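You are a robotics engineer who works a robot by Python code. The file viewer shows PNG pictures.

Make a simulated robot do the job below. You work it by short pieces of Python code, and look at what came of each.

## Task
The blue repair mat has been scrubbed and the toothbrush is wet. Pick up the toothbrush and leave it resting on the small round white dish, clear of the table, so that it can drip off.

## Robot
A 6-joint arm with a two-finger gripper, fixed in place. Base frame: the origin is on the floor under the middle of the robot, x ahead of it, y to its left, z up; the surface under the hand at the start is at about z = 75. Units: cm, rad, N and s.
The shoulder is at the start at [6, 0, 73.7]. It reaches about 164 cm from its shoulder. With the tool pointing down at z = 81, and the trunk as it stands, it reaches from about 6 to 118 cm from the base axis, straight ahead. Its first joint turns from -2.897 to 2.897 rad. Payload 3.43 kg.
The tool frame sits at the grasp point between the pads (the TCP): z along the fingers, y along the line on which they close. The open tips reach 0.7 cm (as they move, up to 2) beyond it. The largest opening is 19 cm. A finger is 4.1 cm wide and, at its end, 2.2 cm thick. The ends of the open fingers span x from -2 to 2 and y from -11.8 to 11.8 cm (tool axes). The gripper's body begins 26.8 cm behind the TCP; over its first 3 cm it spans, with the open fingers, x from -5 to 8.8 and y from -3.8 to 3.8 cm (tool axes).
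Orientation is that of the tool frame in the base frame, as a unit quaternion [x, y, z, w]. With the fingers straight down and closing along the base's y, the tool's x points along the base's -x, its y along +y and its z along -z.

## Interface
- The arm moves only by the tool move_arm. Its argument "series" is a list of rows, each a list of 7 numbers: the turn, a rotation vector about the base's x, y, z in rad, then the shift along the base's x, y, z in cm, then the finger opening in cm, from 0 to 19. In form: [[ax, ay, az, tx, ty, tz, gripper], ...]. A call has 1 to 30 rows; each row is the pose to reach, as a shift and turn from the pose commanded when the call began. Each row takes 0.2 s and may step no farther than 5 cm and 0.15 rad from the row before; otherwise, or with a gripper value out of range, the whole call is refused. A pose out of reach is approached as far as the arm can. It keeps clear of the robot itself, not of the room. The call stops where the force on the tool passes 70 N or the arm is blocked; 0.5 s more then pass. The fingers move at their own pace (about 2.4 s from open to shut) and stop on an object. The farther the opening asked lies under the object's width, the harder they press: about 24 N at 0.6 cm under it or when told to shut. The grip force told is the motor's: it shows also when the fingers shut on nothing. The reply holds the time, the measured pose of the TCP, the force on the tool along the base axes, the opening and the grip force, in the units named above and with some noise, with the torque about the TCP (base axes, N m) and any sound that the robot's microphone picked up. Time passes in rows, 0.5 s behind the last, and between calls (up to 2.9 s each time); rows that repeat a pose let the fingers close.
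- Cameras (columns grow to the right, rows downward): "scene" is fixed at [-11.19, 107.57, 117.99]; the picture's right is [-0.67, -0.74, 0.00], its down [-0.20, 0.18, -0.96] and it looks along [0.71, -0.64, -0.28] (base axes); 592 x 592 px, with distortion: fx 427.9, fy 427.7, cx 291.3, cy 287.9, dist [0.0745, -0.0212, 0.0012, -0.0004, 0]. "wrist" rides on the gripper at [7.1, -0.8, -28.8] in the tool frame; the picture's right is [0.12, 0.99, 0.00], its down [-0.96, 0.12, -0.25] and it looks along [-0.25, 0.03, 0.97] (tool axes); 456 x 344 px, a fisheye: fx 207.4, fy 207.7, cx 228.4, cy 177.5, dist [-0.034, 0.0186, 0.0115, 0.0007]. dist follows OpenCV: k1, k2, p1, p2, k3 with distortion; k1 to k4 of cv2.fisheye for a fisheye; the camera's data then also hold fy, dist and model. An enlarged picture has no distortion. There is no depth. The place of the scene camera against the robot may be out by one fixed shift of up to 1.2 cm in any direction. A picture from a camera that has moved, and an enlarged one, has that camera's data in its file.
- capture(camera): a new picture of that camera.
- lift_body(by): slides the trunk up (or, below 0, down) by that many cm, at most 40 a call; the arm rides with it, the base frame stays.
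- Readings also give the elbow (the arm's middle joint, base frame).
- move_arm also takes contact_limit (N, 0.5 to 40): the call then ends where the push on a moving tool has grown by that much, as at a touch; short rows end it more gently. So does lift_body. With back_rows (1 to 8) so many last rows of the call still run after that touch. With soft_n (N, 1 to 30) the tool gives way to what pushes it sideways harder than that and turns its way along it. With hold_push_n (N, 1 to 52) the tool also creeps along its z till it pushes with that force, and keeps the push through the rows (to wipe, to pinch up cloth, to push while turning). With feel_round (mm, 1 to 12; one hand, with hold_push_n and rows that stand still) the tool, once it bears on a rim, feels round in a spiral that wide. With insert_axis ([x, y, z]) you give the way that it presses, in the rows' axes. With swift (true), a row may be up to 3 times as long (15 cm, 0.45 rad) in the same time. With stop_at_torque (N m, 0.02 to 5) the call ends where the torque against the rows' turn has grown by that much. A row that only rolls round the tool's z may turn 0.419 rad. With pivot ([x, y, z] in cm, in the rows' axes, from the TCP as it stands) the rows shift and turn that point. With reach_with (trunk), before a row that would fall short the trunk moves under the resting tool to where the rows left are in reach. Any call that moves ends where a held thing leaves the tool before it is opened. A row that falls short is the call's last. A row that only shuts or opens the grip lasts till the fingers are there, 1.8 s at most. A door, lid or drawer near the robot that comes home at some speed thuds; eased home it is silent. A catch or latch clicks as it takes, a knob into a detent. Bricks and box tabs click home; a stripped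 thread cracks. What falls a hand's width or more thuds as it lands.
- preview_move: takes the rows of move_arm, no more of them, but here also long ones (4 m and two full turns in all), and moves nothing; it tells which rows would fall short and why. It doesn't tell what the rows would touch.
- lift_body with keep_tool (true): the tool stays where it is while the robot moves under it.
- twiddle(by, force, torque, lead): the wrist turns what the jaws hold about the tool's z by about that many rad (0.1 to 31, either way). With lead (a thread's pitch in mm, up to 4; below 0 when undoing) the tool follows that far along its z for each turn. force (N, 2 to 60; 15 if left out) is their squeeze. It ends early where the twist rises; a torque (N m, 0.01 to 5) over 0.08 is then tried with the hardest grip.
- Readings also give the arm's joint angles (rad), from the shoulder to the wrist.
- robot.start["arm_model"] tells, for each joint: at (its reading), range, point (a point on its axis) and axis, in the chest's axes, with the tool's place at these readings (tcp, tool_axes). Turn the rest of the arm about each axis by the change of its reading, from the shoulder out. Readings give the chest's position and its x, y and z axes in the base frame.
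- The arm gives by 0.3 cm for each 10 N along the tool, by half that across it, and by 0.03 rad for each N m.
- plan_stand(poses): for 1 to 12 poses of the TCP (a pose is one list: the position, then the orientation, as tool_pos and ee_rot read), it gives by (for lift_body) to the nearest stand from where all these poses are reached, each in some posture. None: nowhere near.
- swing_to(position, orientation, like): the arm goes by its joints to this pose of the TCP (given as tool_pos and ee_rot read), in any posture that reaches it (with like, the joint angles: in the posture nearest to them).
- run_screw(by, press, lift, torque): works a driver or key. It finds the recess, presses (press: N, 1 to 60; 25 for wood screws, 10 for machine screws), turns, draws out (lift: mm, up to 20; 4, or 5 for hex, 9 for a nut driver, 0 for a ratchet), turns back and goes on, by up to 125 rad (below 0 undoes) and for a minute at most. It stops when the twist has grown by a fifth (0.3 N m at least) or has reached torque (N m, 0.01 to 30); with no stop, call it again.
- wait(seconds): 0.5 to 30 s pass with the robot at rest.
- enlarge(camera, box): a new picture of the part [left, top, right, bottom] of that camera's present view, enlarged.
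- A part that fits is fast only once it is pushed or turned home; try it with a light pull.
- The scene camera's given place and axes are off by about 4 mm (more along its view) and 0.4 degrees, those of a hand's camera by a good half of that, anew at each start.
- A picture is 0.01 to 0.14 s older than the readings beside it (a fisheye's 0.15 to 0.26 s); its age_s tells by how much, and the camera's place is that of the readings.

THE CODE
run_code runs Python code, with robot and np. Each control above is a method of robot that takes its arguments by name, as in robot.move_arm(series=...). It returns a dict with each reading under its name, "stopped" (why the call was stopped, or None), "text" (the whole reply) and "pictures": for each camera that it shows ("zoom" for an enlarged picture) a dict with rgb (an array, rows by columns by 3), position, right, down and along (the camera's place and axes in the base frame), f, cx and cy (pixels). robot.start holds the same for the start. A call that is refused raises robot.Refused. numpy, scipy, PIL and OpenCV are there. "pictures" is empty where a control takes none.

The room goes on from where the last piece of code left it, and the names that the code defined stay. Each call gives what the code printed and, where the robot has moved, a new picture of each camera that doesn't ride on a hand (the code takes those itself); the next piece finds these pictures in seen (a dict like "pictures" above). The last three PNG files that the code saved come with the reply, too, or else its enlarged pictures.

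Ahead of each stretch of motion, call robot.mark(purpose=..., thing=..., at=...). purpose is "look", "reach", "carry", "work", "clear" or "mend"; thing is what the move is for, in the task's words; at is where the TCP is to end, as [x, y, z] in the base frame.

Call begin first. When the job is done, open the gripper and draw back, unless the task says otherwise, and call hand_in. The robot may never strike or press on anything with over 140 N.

Request:
begin()

```text
The code runs in /workdir/runs/start0.
time: 0.0
tool_pos: [73.59, 40.78, 98.82]
ee_rot: [0.001, 1.0, 0.0, 0.0]
wrist_force: [0.3, -0.2, -0.3]
moment: [0.01, -0.02, -0.03]
width: 18.99
grasp_force: 0.1
joint angles: [-0.545, 0.33, 0.0, 1.311, 0.0, 1.501, 0.545]
elbow: [28.99, 14.15, 139.24]
trunk travel left (down, up): [-11.2, 12.8]
chest position: [-0.02, 0.07, 73.62]
chest axes: [[1.0, -0.0002, -0.0001], [0.0002, 1.0, -0.0002], [0.0001, 0.0002, 1.0]]
at 0 s; pictures: scene
```

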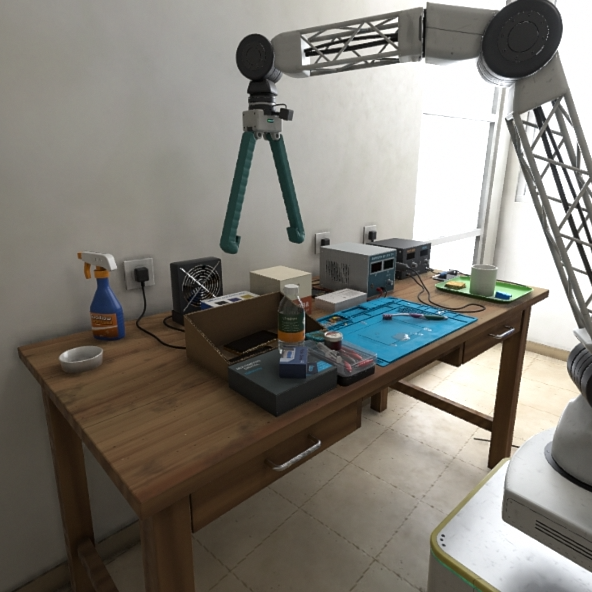

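```python
from PIL import Image
import json
print(robot.start.keys())
print(robot.start['arm_model'])
def save(p,name,scale=1):
    im=Image.fromarray(np.asarray(p['rgb']).astype(np.uint8))
    if scale!=1: im=im.resize((int(im.width*scale),int(im.height*scale)),Image.LANCZOS)
    im.save(name)
def info(p): return {k:v for k,v in p.items() if k!='rgb'}
r=robot.capture(camera='wrist'); w0=r['pictures']['wrist']; print(info(w0)); save(w0,'w0.png',2)
r=robot.enlarge(camera='scene',box=[340,270,480,380]); zm=r['pictures']['zoom']; print(info(zm), zm['rgb'].shape); save(zm,'zm.png')
r=robot.enlarge(camera='scene',box=[35,310,135,410]); zd=r['pictures']['zoom']; print(info(zd)); save(zd,'zd.png')
s0=robot.start['pictures']['scene']; print(info(s0))
```

```text
dict_keys(['stopped', 'text', 'time', 'tool_pos', 'ee_rot', 'wrist_force', 'moment', 'width', 'grasp_force', 'joint angles', 'elbow', 'trunk travel left (down, up)', 'chest position', 'chest axes', 'pictures', 'arm_model'])
{'at': [-0.54402, 0.32952, 0.0, 1.31057, -0.00017, 1.50151, 0.54419], 'range': [[-2.86234, 2.86234], [-1.46608, 2.05949], [0.0, 0.0], [0.03491, 2.56563], [-2.86234, 2.86234], [-2.00713, 2.00713], [-3.00197, 3.00197]], 'point': [[6.0, -0.01, -21.43], [5.99, -0.02, 0.01], [11.87, 3.54, 20.1], [29.43, 14.15, 65.43], [43.71, 22.79, 69.05], [73.45, 40.78, 66.64], [73.45, 40.78, 59.64]], 'axis': [[0.0001, 0.0002, -1.0], [-0.5176, 0.8556, 0.0001], [0.0, 0.0, 0.0], [-0.5176, 0.8556, 0.0001], [0.8536, 0.5164, -0.069], [-0.5176, 0.8556, 0.0], [0.0002, 0.0001, -1.0]], 'slides': [False, False, False, False, False, False, False], 'tcp': [73.46, 40.78, 25.14], 'tool_axes': [[-1.0, 0.0002, -0.0002], [0.0002, 1.0, 0.0001], [0.0002, 0.0001, -1.0]]}
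{'position': array([ 66.33,  39.97, 127.59]), 'right': array([-1.186e-01,  9.929e-01,  4.000e-04]), 'down': array([0.9622, 0.1149, 0.2467]), 'along': array([ 0.2449,  0.0297, -0.9691]), 'f': 207.4, 'cx': 228.4, 'cy': 177.5, 'fy': 207.7, 'dist': array([-0.034 ,  0.0186,  0.0115,  0.0007]), 'model': 'fisheye', 'age_s': 0.213}
{'position': array([-11.19, 107.57, 117.99]), 'right': array([-0.6701, -0.7423,  0.    ]), 'down': array([-0.2048,  0.1848, -0.9612]), 'along': array([ 0.7135, -0.6441, -0.2759]), 'f': 1837.9, 'cx': -208.4, 'cy': 137.4, 'age_s': 0.114} (592, 592, 3)
{'position': array([-11.19, 107.57, 117.99]), 'right': array([-0.6701, -0.7423,  0.    ]), 'down': array([-0.2048,  0.1848, -0.9612]), 'along': array([ 0.7135, -0.6441, -0.2759]), 'f': 2564.9, 'cx': 1507.2, 'cy': -128.6, 'age_s': 0.114}
{'position': array([-11.19, 107.57, 117.99]), 'right': array([-0.6701, -0.7423,  0.    ]), 'down': array([-0.2048,  0.1848, -0.9612]), 'along': array([ 0.7135, -0.6441, -0.2759]), 'f': 427.9, 'cx': 291.3, 'cy': 287.9, 'fy': 427.7, 'dist': array([ 0.0745, -0.0212,  0.0012, -0.0004,  0.    ]), 'model': 'radial', 'age_s': 0.114}
at 0 s; pictures: w0.png, zm.png, zd.png
```

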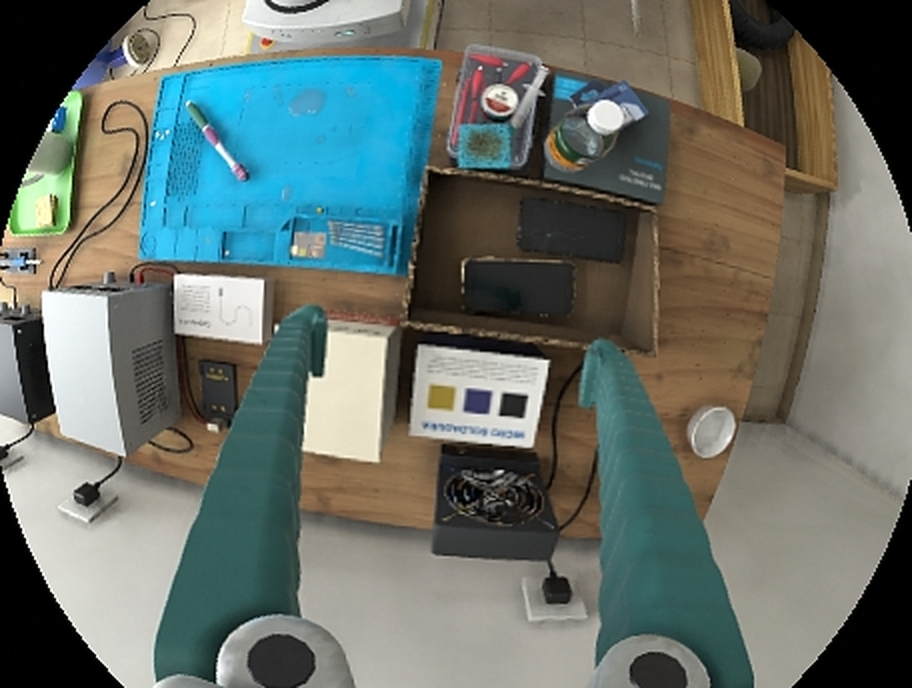

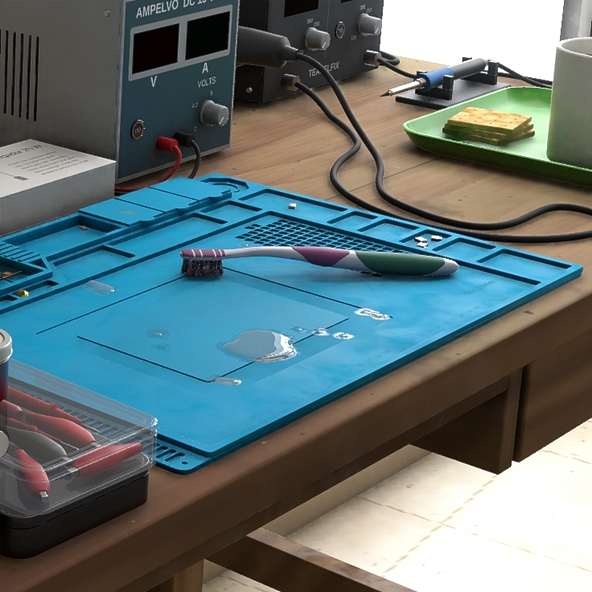

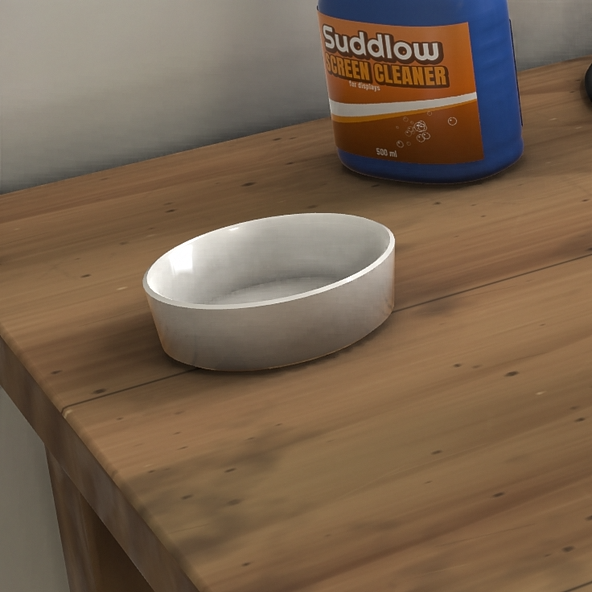

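```python
r=robot.enlarge(camera='wrist',box=[76,36,144,104]); wb=r['pictures']['zoom']; print(info(wb), wb['rgb'].shape); save(wb,'wb.png',2)
r=robot.enlarge(camera='wrist',box=[326,186,386,246]); wd=r['pictures']['zoom']; print(info(wd), wd['rgb'].shape); save(wd,'wd.png',2)
r=robot.enlarge(camera='scene',box=[375,280,455,350]); sb=r['pictures']['zoom']; print(info(sb), sb['rgb'].shape); save(sb,'sb.png',2)
```

```text
{'position': array([ 66.33,  39.97, 127.59]), 'right': array([-1.186e-01,  9.929e-01,  4.000e-04]), 'down': array([0.9622, 0.1149, 0.2467]), 'along': array([ 0.2449,  0.0297, -0.9691]), 'f': 653.1, 'cx': 753.9, 'cy': 706.8, 'age_s': 0.213} (456, 456, 3)
{'position': array([ 66.33,  39.97, 127.59]), 'right': array([-1.186e-01,  9.929e-01,  4.000e-04]), 'down': array([0.9622, 0.1149, 0.2467]), 'along': array([ 0.2449,  0.0297, -0.9691]), 'f': 904.2, 'cx': -464.1, 'cy': 8.0, 'age_s': 0.213} (456, 456, 3)
{'position': array([-11.19, 107.57, 117.99]), 'right': array([-0.6701, -0.7423,  0.    ]), 'down': array([-0.2048,  0.1848, -0.9612]), 'along': array([ 0.7135, -0.6441, -0.2759]), 'f': 3215.3, 'cx': -626.6, 'cy': 93.4, 'age_s': 0.114} (592, 592, 3)
at 0 s; pictures: wb.png, wd.png, sb.png
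```

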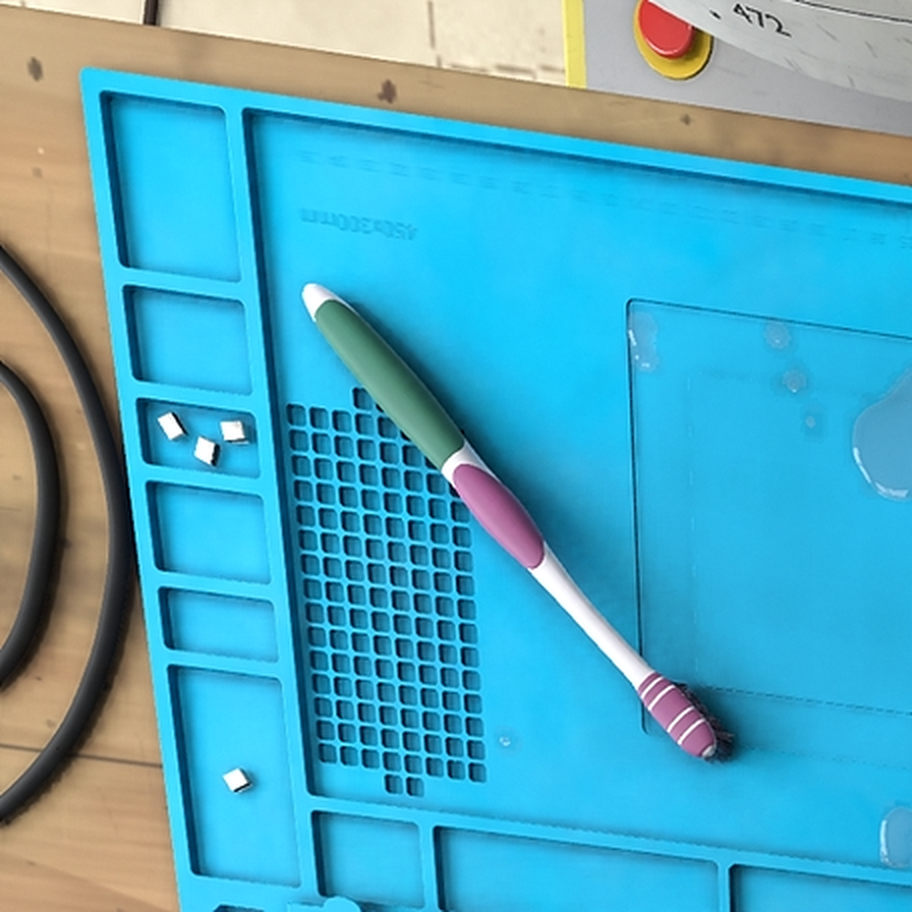

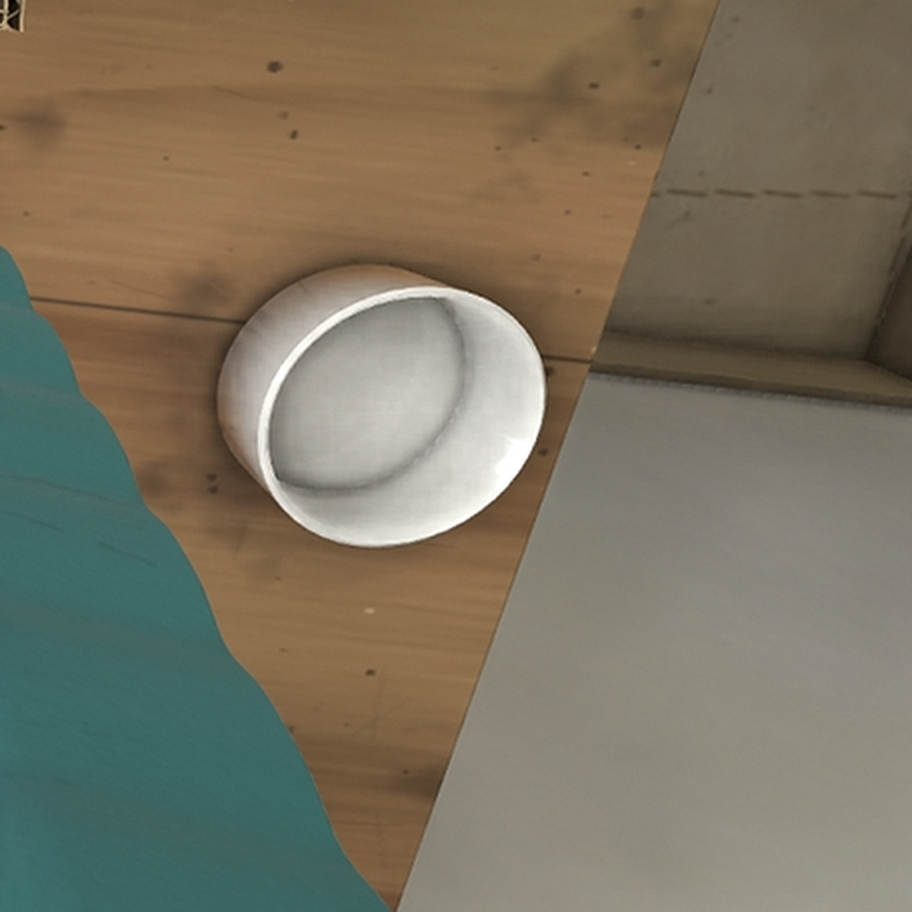

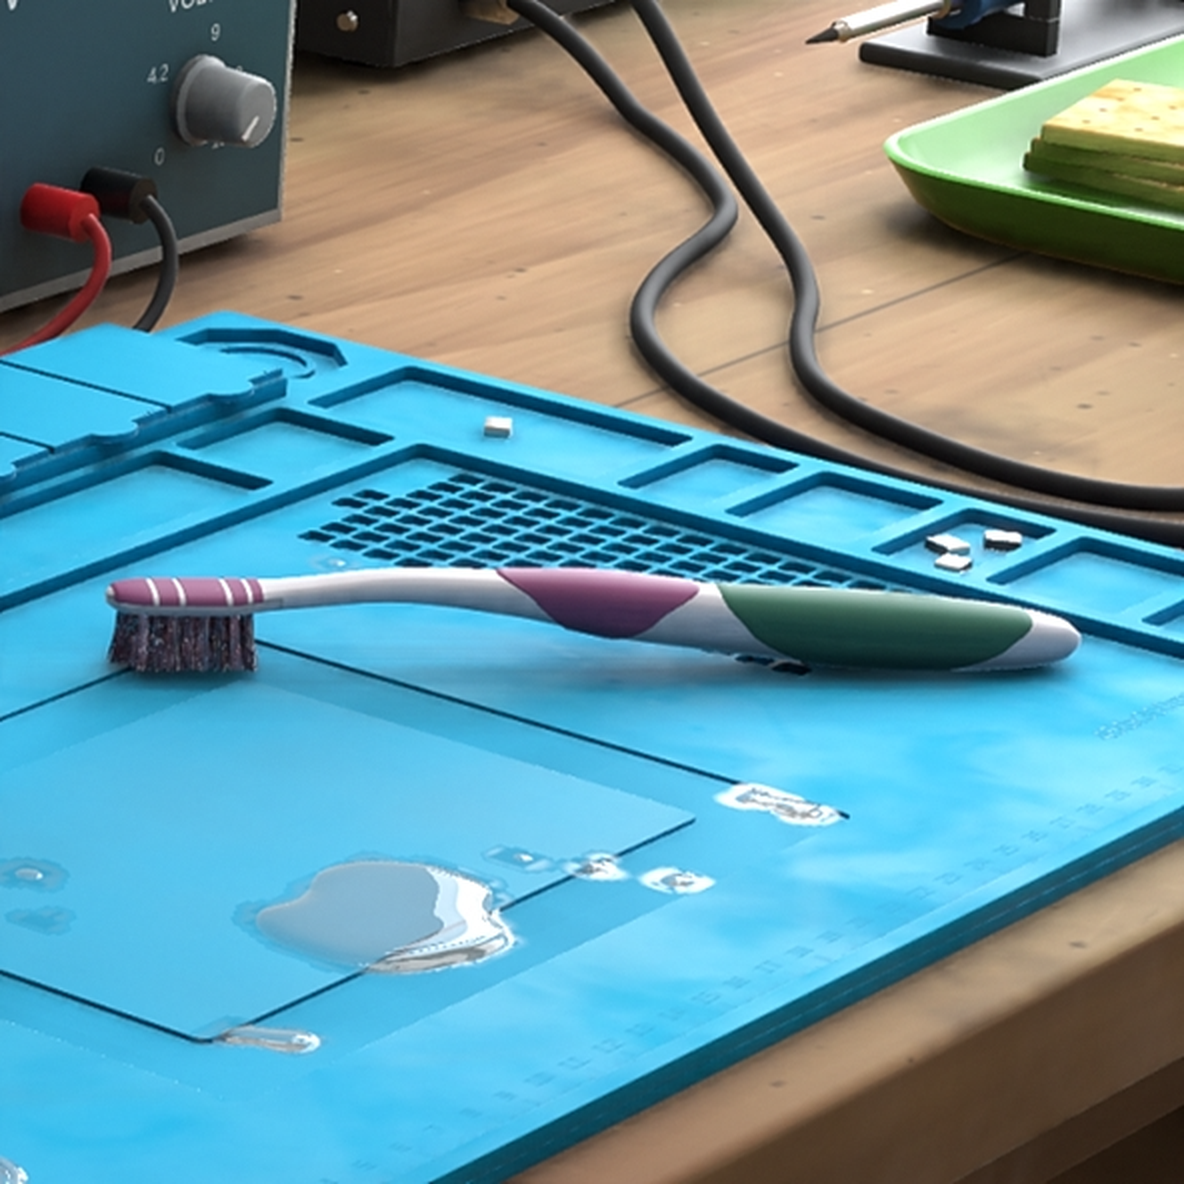

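```python
import cv2
def ray(p,u,v,s=1):
    u=(u+.5)/s-.5; v=(v+.5)/s-.5
    if 'model' in p:
        K=np.array([[p['f'],0,p['cx']],[0,p['fy'],p['cy']],[0,0,1.]])
        pt=np.array([[[u,v]]],float)
        q=cv2.fisheye.undistortPoints(pt,K,np.array(p['dist'],float)) if p['model']=='fisheye' else cv2.undistortPoints(pt,K,np.array(p['dist'],float))
        x,y=q[0,0]
    else:
        x=(u-p['cx'])/p['f']; y=(v-p['cy'])/p['f']
    d=x*np.array(p['right'])+y*np.array(p['down'])+np.array(p['along'])
    return np.array(p['position'],float), d/np.linalg.norm(d)
def proj(p,X,s=1):
    X=np.atleast_2d(X)-np.array(p['position'])
    c=np.stack([X@p['right'],X@p['down'],X@p['along']],1)
    if 'model' in p:
        K=np.array([[p['f'],0,p['cx']],[0,p['fy'],p['cy']],[0,0,1.]])
        if p['model']=='fisheye': uv=cv2.fisheye.projectPoints(c[None],np.zeros(3),np.zeros(3),K,np.array(p['dist'],float))[0].reshape(-1,2)
        else: uv=cv2.projectPoints(c,np.zeros(3),np.zeros(3),K,np.array(p['dist'],float))[0].reshape(-1,2)
    else: uv=c[:,:2]/c[:,2:]*p['f']+[p['cx'],p['cy']]
    return (uv+.5)*s-.5
def tri(*rs):
    A=np.zeros((3,3));b=np.zeros(3)
    for o,d in rs:
        M=np.eye(3)-np.outer(d,d);A+=M;b+=M@o
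    X=np.linalg.solve(A,b)
    return X,[np.round((np.eye(3)-np.outer(d,d))@(X-o),2) for o,d in rs]
def onz(r,z):
    o,d=r; return o+d*(z-o[2])/d[2]
np.set_printoptions(precision=2,suppress=True)
pairs={'tail':((308,285),(1081,638)),'headtip':((714,757),(107,593)),'green/white top':((452,453),(718,585)),'pink start top':((459,465),(697,585)),'pink end':((535,568),(498,571)),'head start':((646,680),(262,580)),
'chip':((235,779),(498,424)),'chip2':((233,430),(953,560)),'chip3':((169,425),(1002,536)),'chip4':((205,449),(948,541)),'linecorner':((628,300),(848,817))}
for k,(a,b) in pairs.items():
    print(k,*tri(ray(wb,*a,2),ray(sb,*b,2)))
```

```text
tail [45.16 -3.44 75.53] [array([-0.09, -0.09,  0.11]), array([ 0.09,  0.09, -0.11])]
headtip [58.26  9.96 76.15] [array([-0.19, -0.2 ,  0.14]), array([ 0.19,  0.2 , -0.14])]
green/white top [49.92  1.77 76.59] [array([-0.11, -0.1 ,  0.11]), array([ 0.11,  0.1 , -0.11])]
pink start top [50.25  1.96 76.55] [array([-0.1 , -0.1 ,  0.11]), array([ 0.1 ,  0.1 , -0.11])]
pink end [53.1   4.39 76.66] [array([-0.12, -0.12,  0.11]), array([ 0.12,  0.12, -0.11])]
head start [56.11  7.89 76.5 ] [array([-0.16, -0.16,  0.13]), array([ 0.16,  0.16, -0.13])]
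chip [61.08 -8.14 74.99] [array([-0.06, -0.06,  0.06]), array([ 0.06,  0.06, -0.06])]
chip2 [49.69 -6.77 75.16] [array([-0.08, -0.08,  0.1 ]), array([ 0.08,  0.08, -0.1 ])]
chip3 [49.81 -8.95 75.15] [array([-0.07, -0.07,  0.08]), array([ 0.07,  0.07, -0.08])]
chip4 [50.39 -7.82 75.14] [array([-0.08, -0.08,  0.1 ]), array([ 0.08,  0.08, -0.1 ])]
linecorner [44.02  6.85 74.91] [array([-0.12, -0.11,  0.12]), array([ 0.12,  0.11, -0.12])]
at 0 s; pictures: none, as the robot has not moved
```

```python
r=robot.enlarge(camera='scene',box=[52,332,110,390]); sd=r['pictures']['zoom']; save(sd,'sd.png',2)
r=robot.enlarge(camera='scene',box=[10,200,250,440]); sl=r['pictures']['zoom']; save(sl,'sl.png',2)
r=robot.enlarge(camera='scene',box=[180,200,420,440]); sm=r['pictures']['zoom']; save(sm,'sm.png',2)
```

```text
at 0 s; pictures: sd.png, sl.png, sm.png
```

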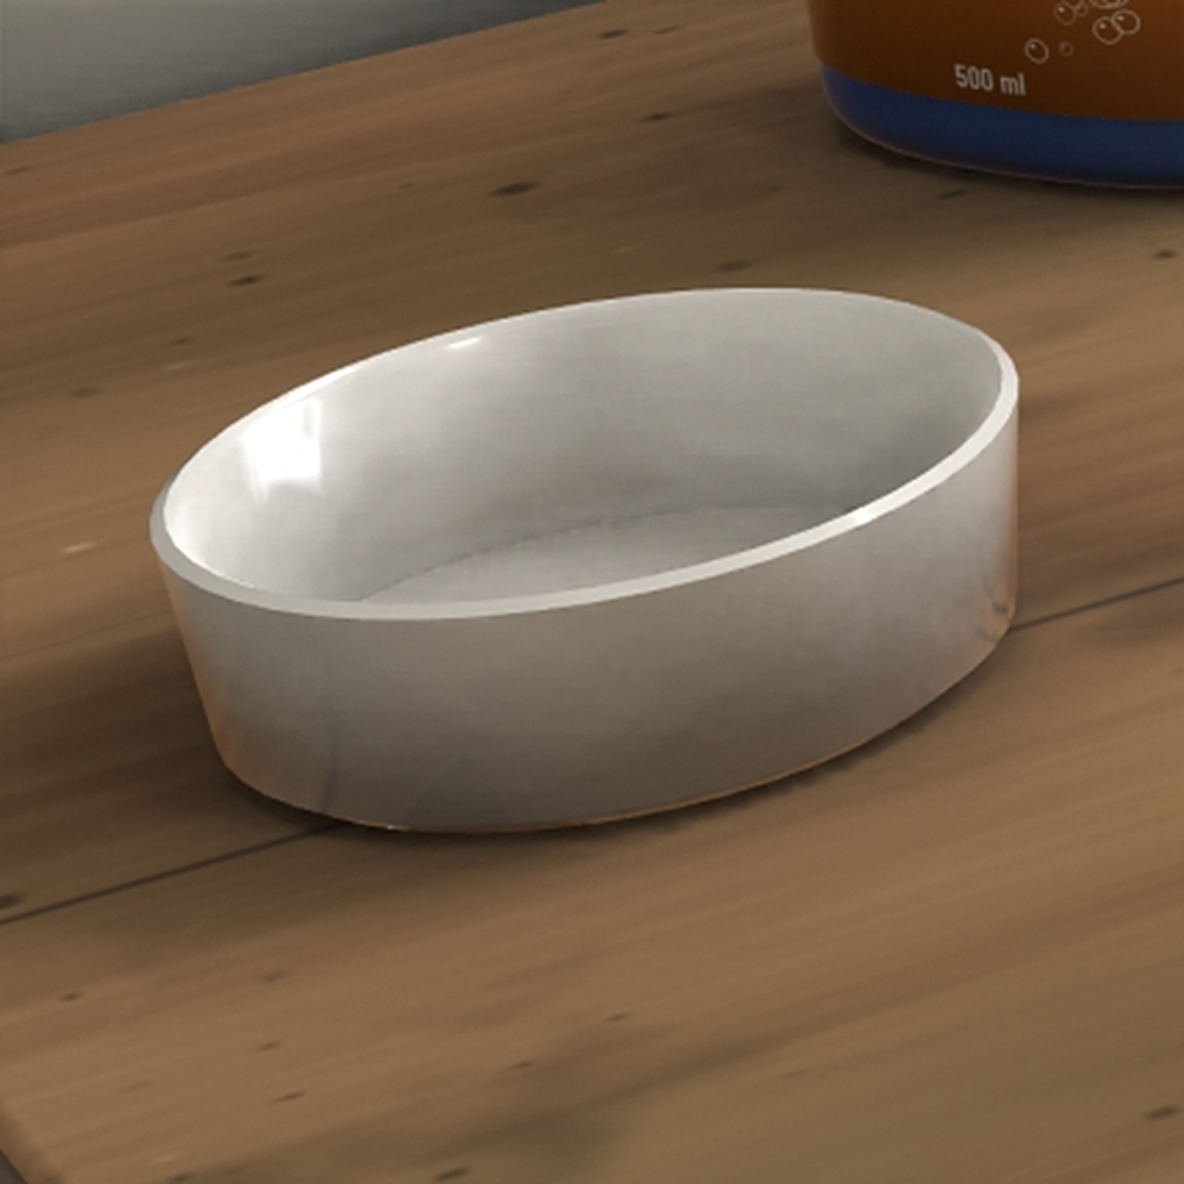

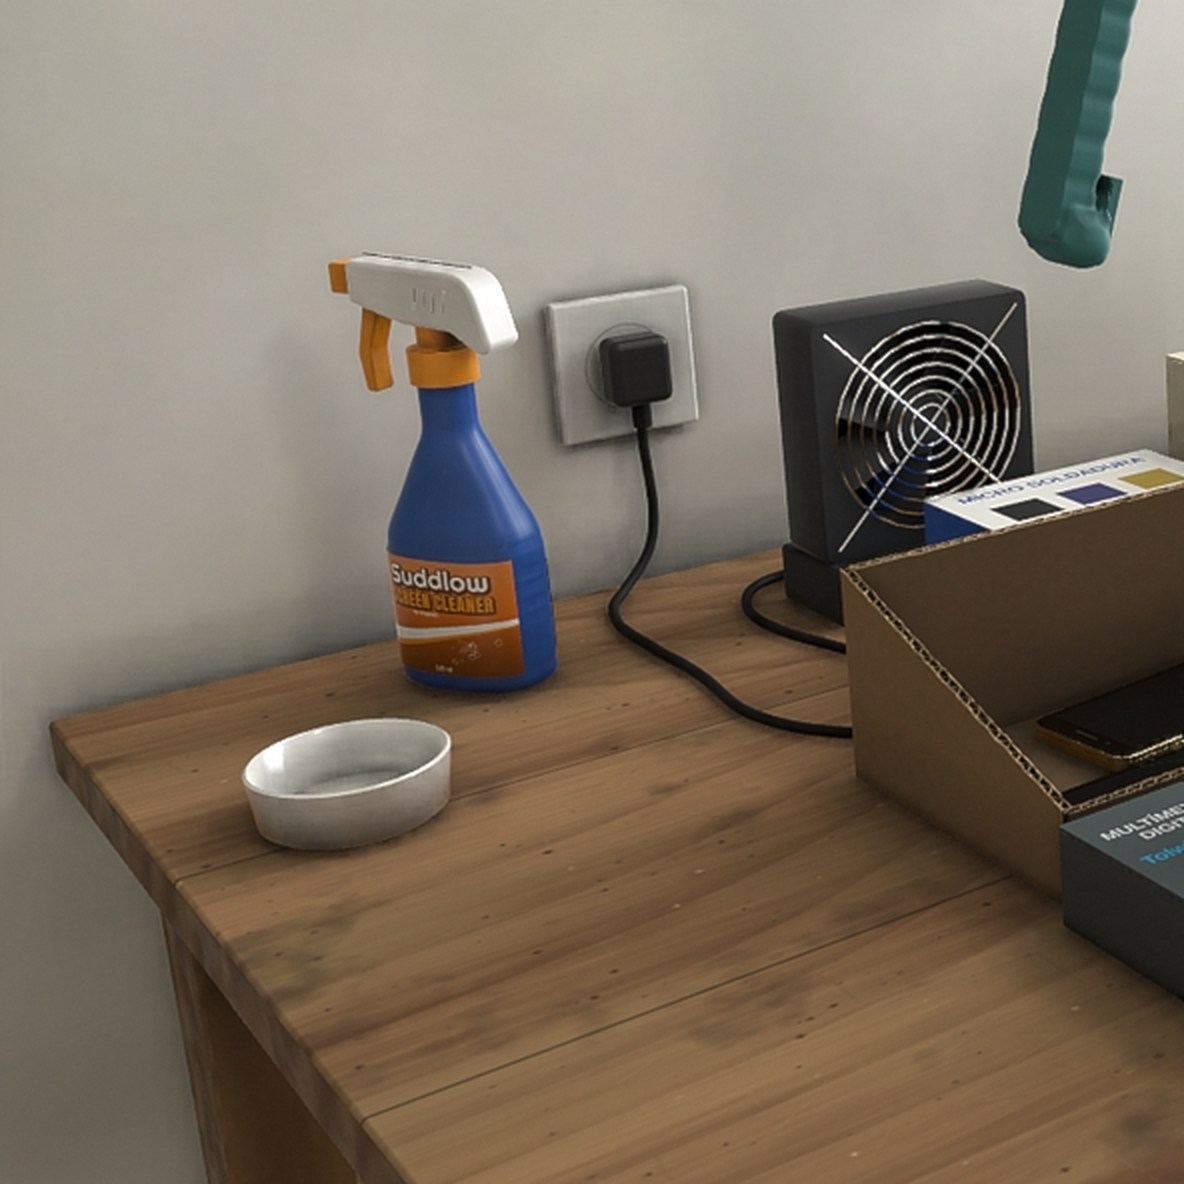

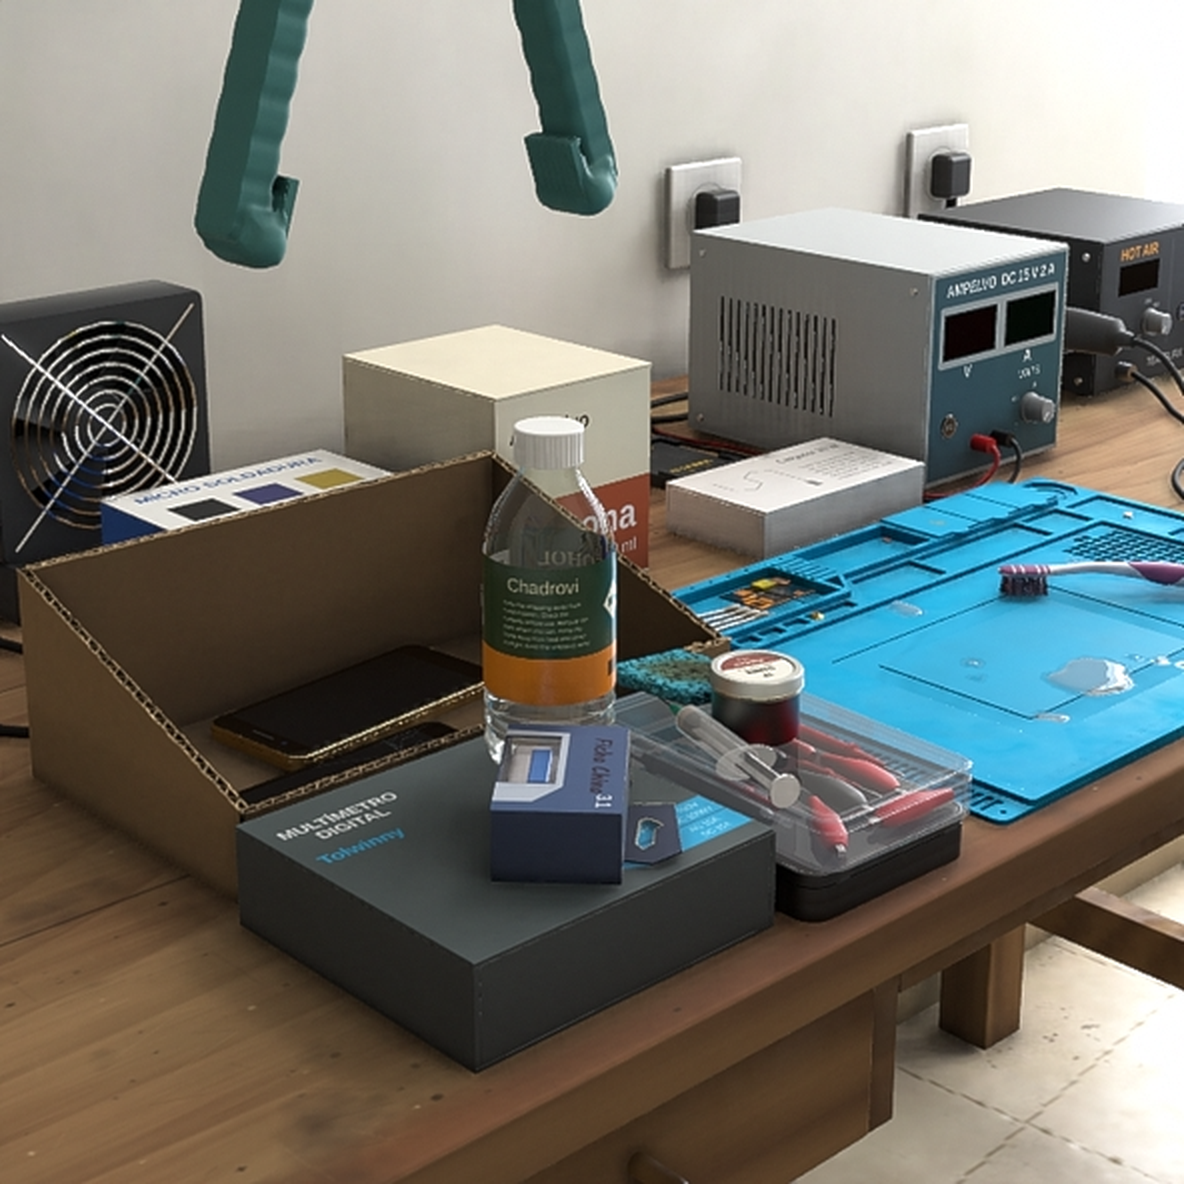

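```python
from scipy.optimize import least_squares
rim_s=[(150,530),(163,565),(220,599),(300,615),(400,620),(520,613),(640,595),(760,565),(860,530),(950,479),(1005,425),(1019,385),(1000,345),(940,311),(860,293),(760,288),(640,295),(520,317),(400,347),(300,386),(220,434),(170,484)]
rim_w=[(258,440),(265,400),(290,356),(330,318),(380,293),(430,286),(480,296),(520,323),(542,360),(546,400),(535,445),(505,490),(460,525),(410,544),(370,547),(320,537),(280,507),(262,472)]
def res(q):
    out=[]
    for p,pts in((sd,rim_s),(wd,rim_w)):
        for uv in pts:
            X=onz(ray(p,*uv,2),q[2]); out.append(np.hypot(X[0]-q[0],X[1]-q[1])-q[3])
    return np.array(out)
s=least_squares(res,[85,85,78,5]); print(s.x, s.fun)
for z in (77,77.5,78,78.5):
  for p,pts in((sd,rim_s),(wd,rim_w)):
    P=np.array([onz(ray(p,*uv,2),z) for uv in pts])
    s=least_squares(lambda q:np.hypot(P[:,0]-q[0],P[:,1]-q[1])-q[2],[85,85,5]); print(z,s.x,s.fun.std())
# table features
for k,(a,b) in {'pale':((369,610),(75,548)),'dark':((370,672),(245,280)),'dark2':((543,452),(8,902))}.items():
    print(k,*tri(ray(wd,*a,2),ray(sd,*b,2)))
print('bottle cap',*tri(ray(w0,605,116,2),ray(sm,548,425,2)))
print('bin back left',*tri(ray(w0,657,353,2),ray(sm,20,570,2)))
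print('bin back right',*tri(ray(w0,404,322,2),ray(sm,493,453,2)))
print('table corner',*tri(ray(w0,785,145,2),ray(s0,140,505,1)))
print('spray base',onz(ray(sl,480,692,2),75),onz(ray(sl,402,675,2),75),onz(ray(sl,556,670,2),75))
print('table far corner',onz(ray(sl,50,722,2),75),onz(ray(sl,780,550,2),75))
print('dish base',onz(ray(sd,500,832,2),75),onz(ray(sd,225,765,2),75),onz(ray(sd,1012,625,2),75))
```

```text
[86.53 82.87 77.16  4.35] [-0.42 -0.32 -0.21 -0.15 -0.07  0.04  0.17  0.29  0.41  0.42  0.41  0.4
  0.33  0.25  0.17  0.05 -0.06 -0.25 -0.3  -0.39 -0.5  -0.52 -0.31 -0.44
 -0.56 -0.55 -0.45 -0.33 -0.17  0.03  0.21  0.32  0.44  0.52  0.53  0.48
  0.38  0.26  0.04 -0.16]
77 [86.65 82.41  4.34] 0.029649301128142052
77 [86.93 83.44  4.36] 0.02126427707965552
77.5 [85.46 82.72  4.29] 0.029287636074124542
77.5 [86.73 83.01  4.32] 0.021054114230479086
78 [84.27 83.03  4.24] 0.02892597102011119
78 [86.53 82.58  4.27] 0.020843951381302604
78.5 [83.07 83.34  4.19] 0.028564305966098043
78.5 [86.32 82.15  4.23] 0.020633788532127093
pale [94.52 86.2  74.47] [array([-0.14, -0.19, -0.24]), array([0.14, 0.19, 0.24])]
dark [94.94 84.11 77.24] [array([-0.25, -0.34, -0.45]), array([0.25, 0.34, 0.45])]
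dark2 [87.79 89.29 74.22] [array([-0.5 , -0.65, -0.83]), array([0.5 , 0.65, 0.83])]
bottle cap [52.18 50.83 94.05] [array([-0.18, -0.21,  0.01]), array([ 0.18,  0.21, -0.01])]
bin back left [73.9  63.91 85.14] [array([-0.11, -0.14, -0.1 ]), array([0.11, 0.14, 0.1 ])]
bin back right [74.03 35.13 84.94] [array([-0.15, -0.17, -0.01]), array([0.15, 0.17, 0.01])]
table corner [37.99 90.48 74.4 ] [array([-0.14, -0.18, -0.09]), array([0.14, 0.18, 0.09])]
spray base [95.33 73.55 75.  ] [100.4   75.75  75.  ] [95.65 69.46 75.  ]
table far corner [105.83  90.89  75.  ] [105.59  51.52  75.  ]
dish base [81.99 85.04 75.  ] [85.59 86.73 75.  ] [83.43 79.27 75.  ]
at 0 s; pictures: none, as the robot has not moved
```

```python
from scipy.spatial.transform import Rotation as Rot, Slerp
r=robot.enlarge(camera='scene',box=[212,180,312,280]); sf=r['pictures']['zoom']; save(sf,'sf.png',2)
base_s=[(228,768),(270,800),(330,820),(400,830),(500,832),(600,823),(700,803),(800,772),(900,724),(970,672),(1008,632)]
for z in (74,74.2,74.4,74.6):
    P=np.array([onz(ray(sd,*uv,2),z) for uv in base_s])
    s=least_squares(lambda q:np.hypot(P[:,0]-q[0],P[:,1]-q[1])-q[2],[85,85,5]); print(z,s.x,s.fun.std())
R0=Rot.from_quat([0,1,0,0])
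def ori(az,tilt=0):
    # az: azimuth of brush head (= -tool x); tilt>0 lowers the head
    return Rot.from_euler('z',az,degrees=True)*Rot.from_euler('y',tilt,degrees=True)*R0
G=[50.8,2.4,77.1]
for az,t in ((45.6,0),(45.6,8),(-90,8),(-100,8)):
    print(az,t,robot.plan_stand(poses=[[86.8,83.1,79]+list(ori(az,t).as_quat()),[86.8,83.1,87]+list(ori(az,t).as_quat())])['text'])
print(robot.plan_stand(poses=[G+list(ori(45.6).as_quat())])['text'])
```

```text
74 [87.42 82.24  3.98] 0.03618160368956482
74.2 [86.97 82.36  3.96] 0.03601710446841763
74.4 [86.52 82.47  3.95] 0.035852605247277236
74.6 [86.07 82.59  3.93] 0.03568810602614158
45.6 0 by: None
45.6 8 by: None
-90 8 by: None
-100 8 by: None
by: 0.0
at 0 s; pictures: scene, sf.png
```

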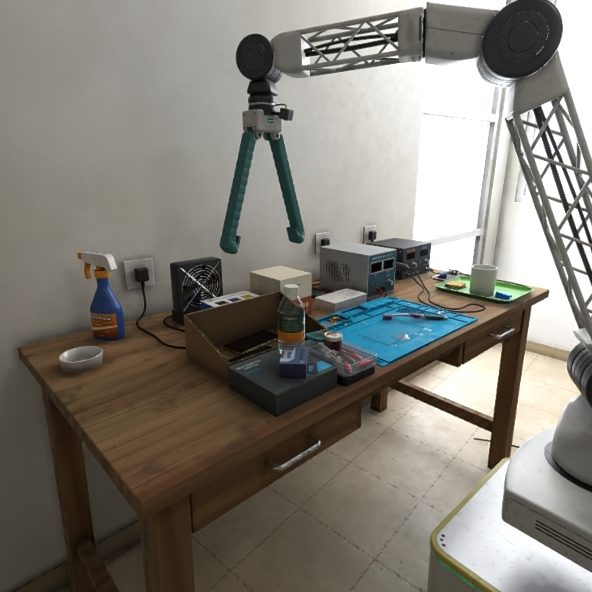

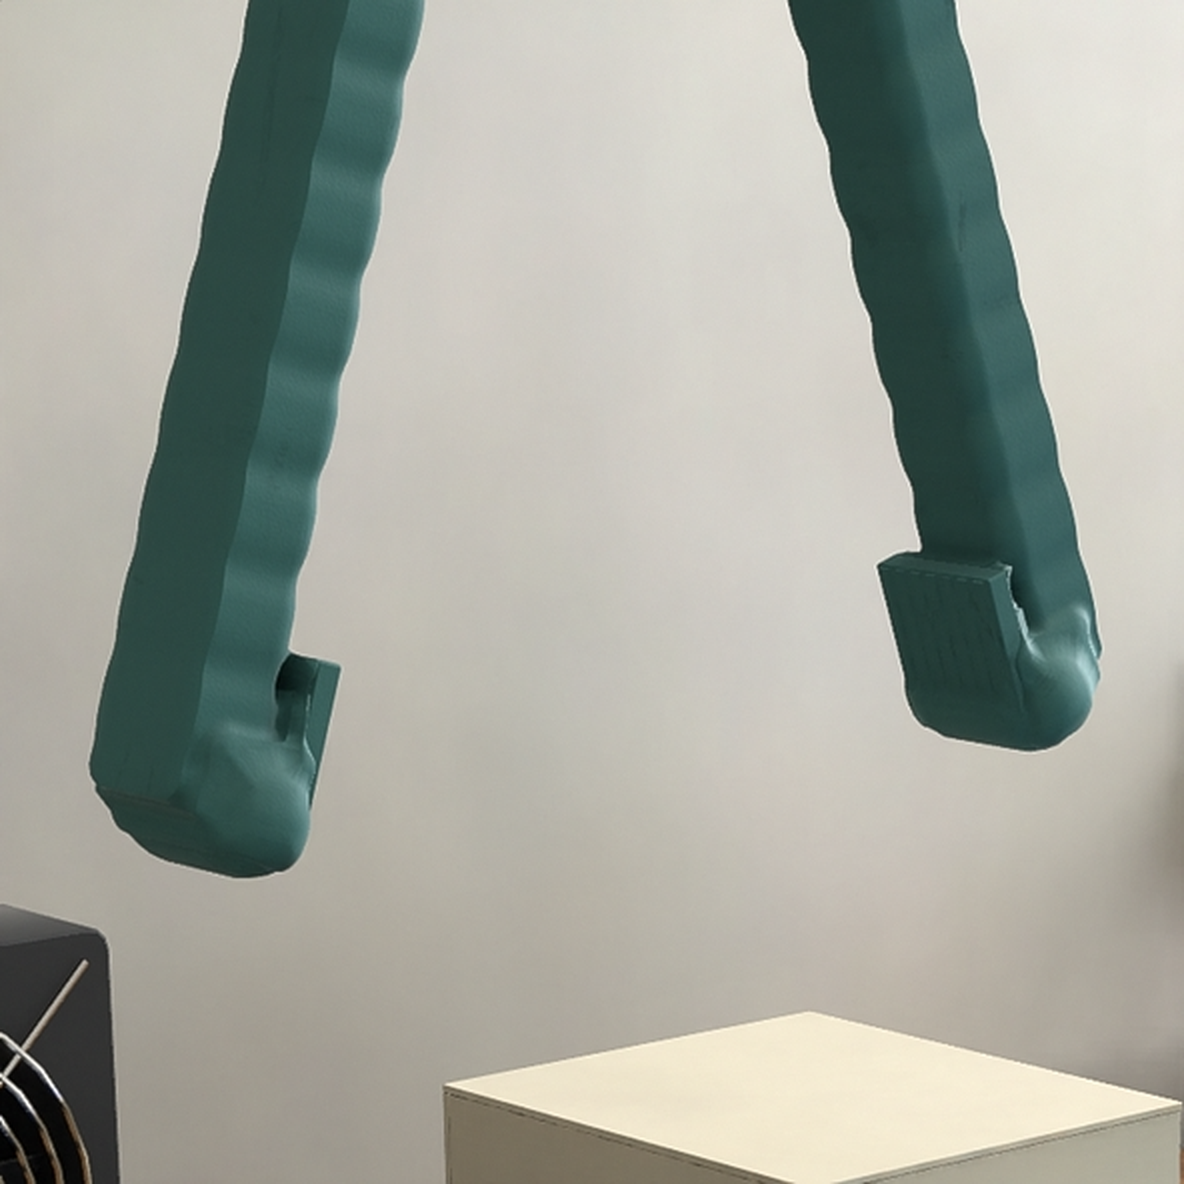

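```python
cur_p=np.array(robot.start['tool_pos'],float); cur_R=R0
for az,t in ((45.6,0),(45.6,-4),(45.6,-8),(45.6,-12),(45.6,-16),(-90,8),(-110,8),(-120,8),(-134,8),(-110,12),(-110,16)):
    out=[]
    for z in (79,83,87):
        out.append(robot.plan_stand(poses=[[86.8,83.1,z]+list(ori(az,t).as_quat())])['text'])
    print(az,t,out)
for az,t in ((45.6,0),(-100,8),(45.6,-8)):
    row=list((ori(az,t)*cur_R.inv()).as_rotvec())+list(np.array([86.8,83.1,79])-cur_p)+[19]
    print(az,t,robot.preview_move(series=[row])['text'])
```

```text
45.6 0 ['by: None', 'by: None', 'by: None']
45.6 -4 ['by: None', 'by: None', 'by: None']
45.6 -8 ['by: 10.0', 'by: None', 'by: None']
45.6 -12 ['by: 10.0', 'by: 10.0', 'by: 10.0']
45.6 -16 ['by: 10.0', 'by: 10.0', 'by: 10.0']
-90 8 ['by: None', 'by: None', 'by: None']
-110 8 ['by: None', 'by: None', 'by: None']
-120 8 ['by: 10.0', 'by: None', 'by: None']
-134 8 ['by: None', 'by: None', 'by: None']
-110 12 ['by: 10.0', 'by: 10.0', 'by: None']
-110 16 ['by: 10.0', 'by: 10.0', 'by: 10.0']
45.6 0 would fall short: row 1 (row 1: the arm is stretched; short by 4.1 cm and 0.07 rad; the last pose is in reach with the trunk moved by 10.0 cm; with reach_with the robot looks for a place from which the rows are in reach)
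-100 8 every row is in reach
45.6 -8 every row is in reach
at 0 s; pictures: scene
```

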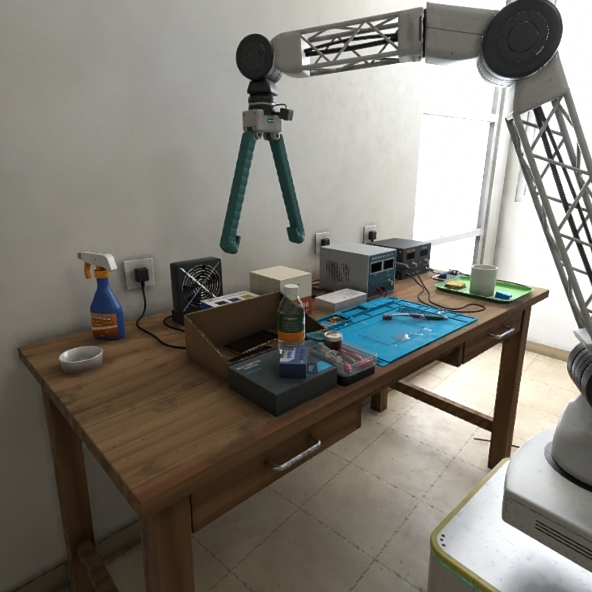

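```python
cmd_p=np.array([73.5,40.8,98.8]); cmd_R=R0; cmd_g=19.
def mj(t): return t**3*(10-15*t+6*t*t)
def sm_(t): return t*t*(3-2*t)
def rows_from(poses):
    return [[float(x) for x in list((R*cmd_R.inv()).as_rotvec())+list(np.array(p)-cmd_p)+[g]] for p,R,g in poses]
def line(p,R,g,n,f=sm_):
    sl_=Slerp([0,1],Rot.concatenate([cmd_R,R]))
    return [(cmd_p+(np.array(p)-cmd_p)*f(i/n),sl_(min(1,f(i/n))),cmd_g+(g-cmd_g)*f(i/n)) for i in range(1,n+1)]
def run(poses,**kw):
    global cmd_p,cmd_R,cmd_g,last
    last=robot.move_arm(series=rows_from(poses),**kw)
    cmd_p=np.array(poses[-1][0],float);cmd_R=poses[-1][1];cmd_g=poses[-1][2]
    if last['stopped']: cmd_p=np.array(last['tool_pos'],float); cmd_R=Rot.from_quat(last['ee_rot'])
    print(last['text']); return last
H=[50.7,2.25,84.0]
ps=line(H,ori(45.6),5.5,16)
pv=robot.preview_move(series=rows_from(ps))['text']; print(pv)
if 'every row' in pv:
    robot.mark(purpose='reach',thing='toothbrush',at=[50.7,2.25,77.0])
    run(ps)
    w1=robot.capture(camera='wrist')['pictures']['wrist']; save(w1,'w1.png',2); print(info(w1))
    w1z=robot.enlarge(camera='wrist',box=[158,100,298,240])['pictures']['zoom']; save(w1z,'w1z.png',2); print(info(w1z))
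    s1z=robot.enlarge(camera='scene',box=[375,260,455,340])['pictures']['zoom']; save(s1z,'s1z.png',2)
```

```text
every row is in reach
time: 3.6
tool_pos: [50.65, 2.06, 83.93]
ee_rot: [-0.388, 0.922, 0.002, 0.002]
wrist_force: [0.3, 0.2, 0.2]
moment: [-0.02, 0.0, 0.03]
width: 5.66
grasp_force: 0.1
joint angles: [-0.044, -0.11, 0.0, 2.154, 0.003, 1.096, -0.752]
elbow: [2.71, -0.18, 144.7]
joints allow a turn about the tool's z of: [3.665, -2.269]
trunk travel left (down, up): [-11.2, 12.8]
chest position: [-0.03, 0.06, 73.62]
chest axes: [[1.0, 0.0, 0.0], [0.0, 1.0, -0.0001], [0.0, 0.0001, 1.0]]
{'position': array([ 46.27,  -3.65, 112.72]), 'right': array([-0.79,  0.61,  0.  ]), 'down': array([0.59, 0.77, 0.25]), 'along': array([ 0.15,  0.2 , -0.97]), 'f': 207.4, 'cx': 228.4, 'cy': 177.5, 'fy': 207.7, 'dist': array([-0.03,  0.02,  0.01,  0.  ]), 'model': 'fisheye', 'age_s': 0.193}
{'position': array([ 46.27,  -3.65, 112.72]), 'right': array([-0.79,  0.61,  0.  ]), 'down': array([0.59, 0.77, 0.25]), 'along': array([ 0.15,  0.2 , -0.97]), 'f': 612.1, 'cx': 229.2, 'cy': 254.3, 'age_s': 0.193}
at 4 s; pictures: scene, w1.png, w1z.png, s1z.png
```

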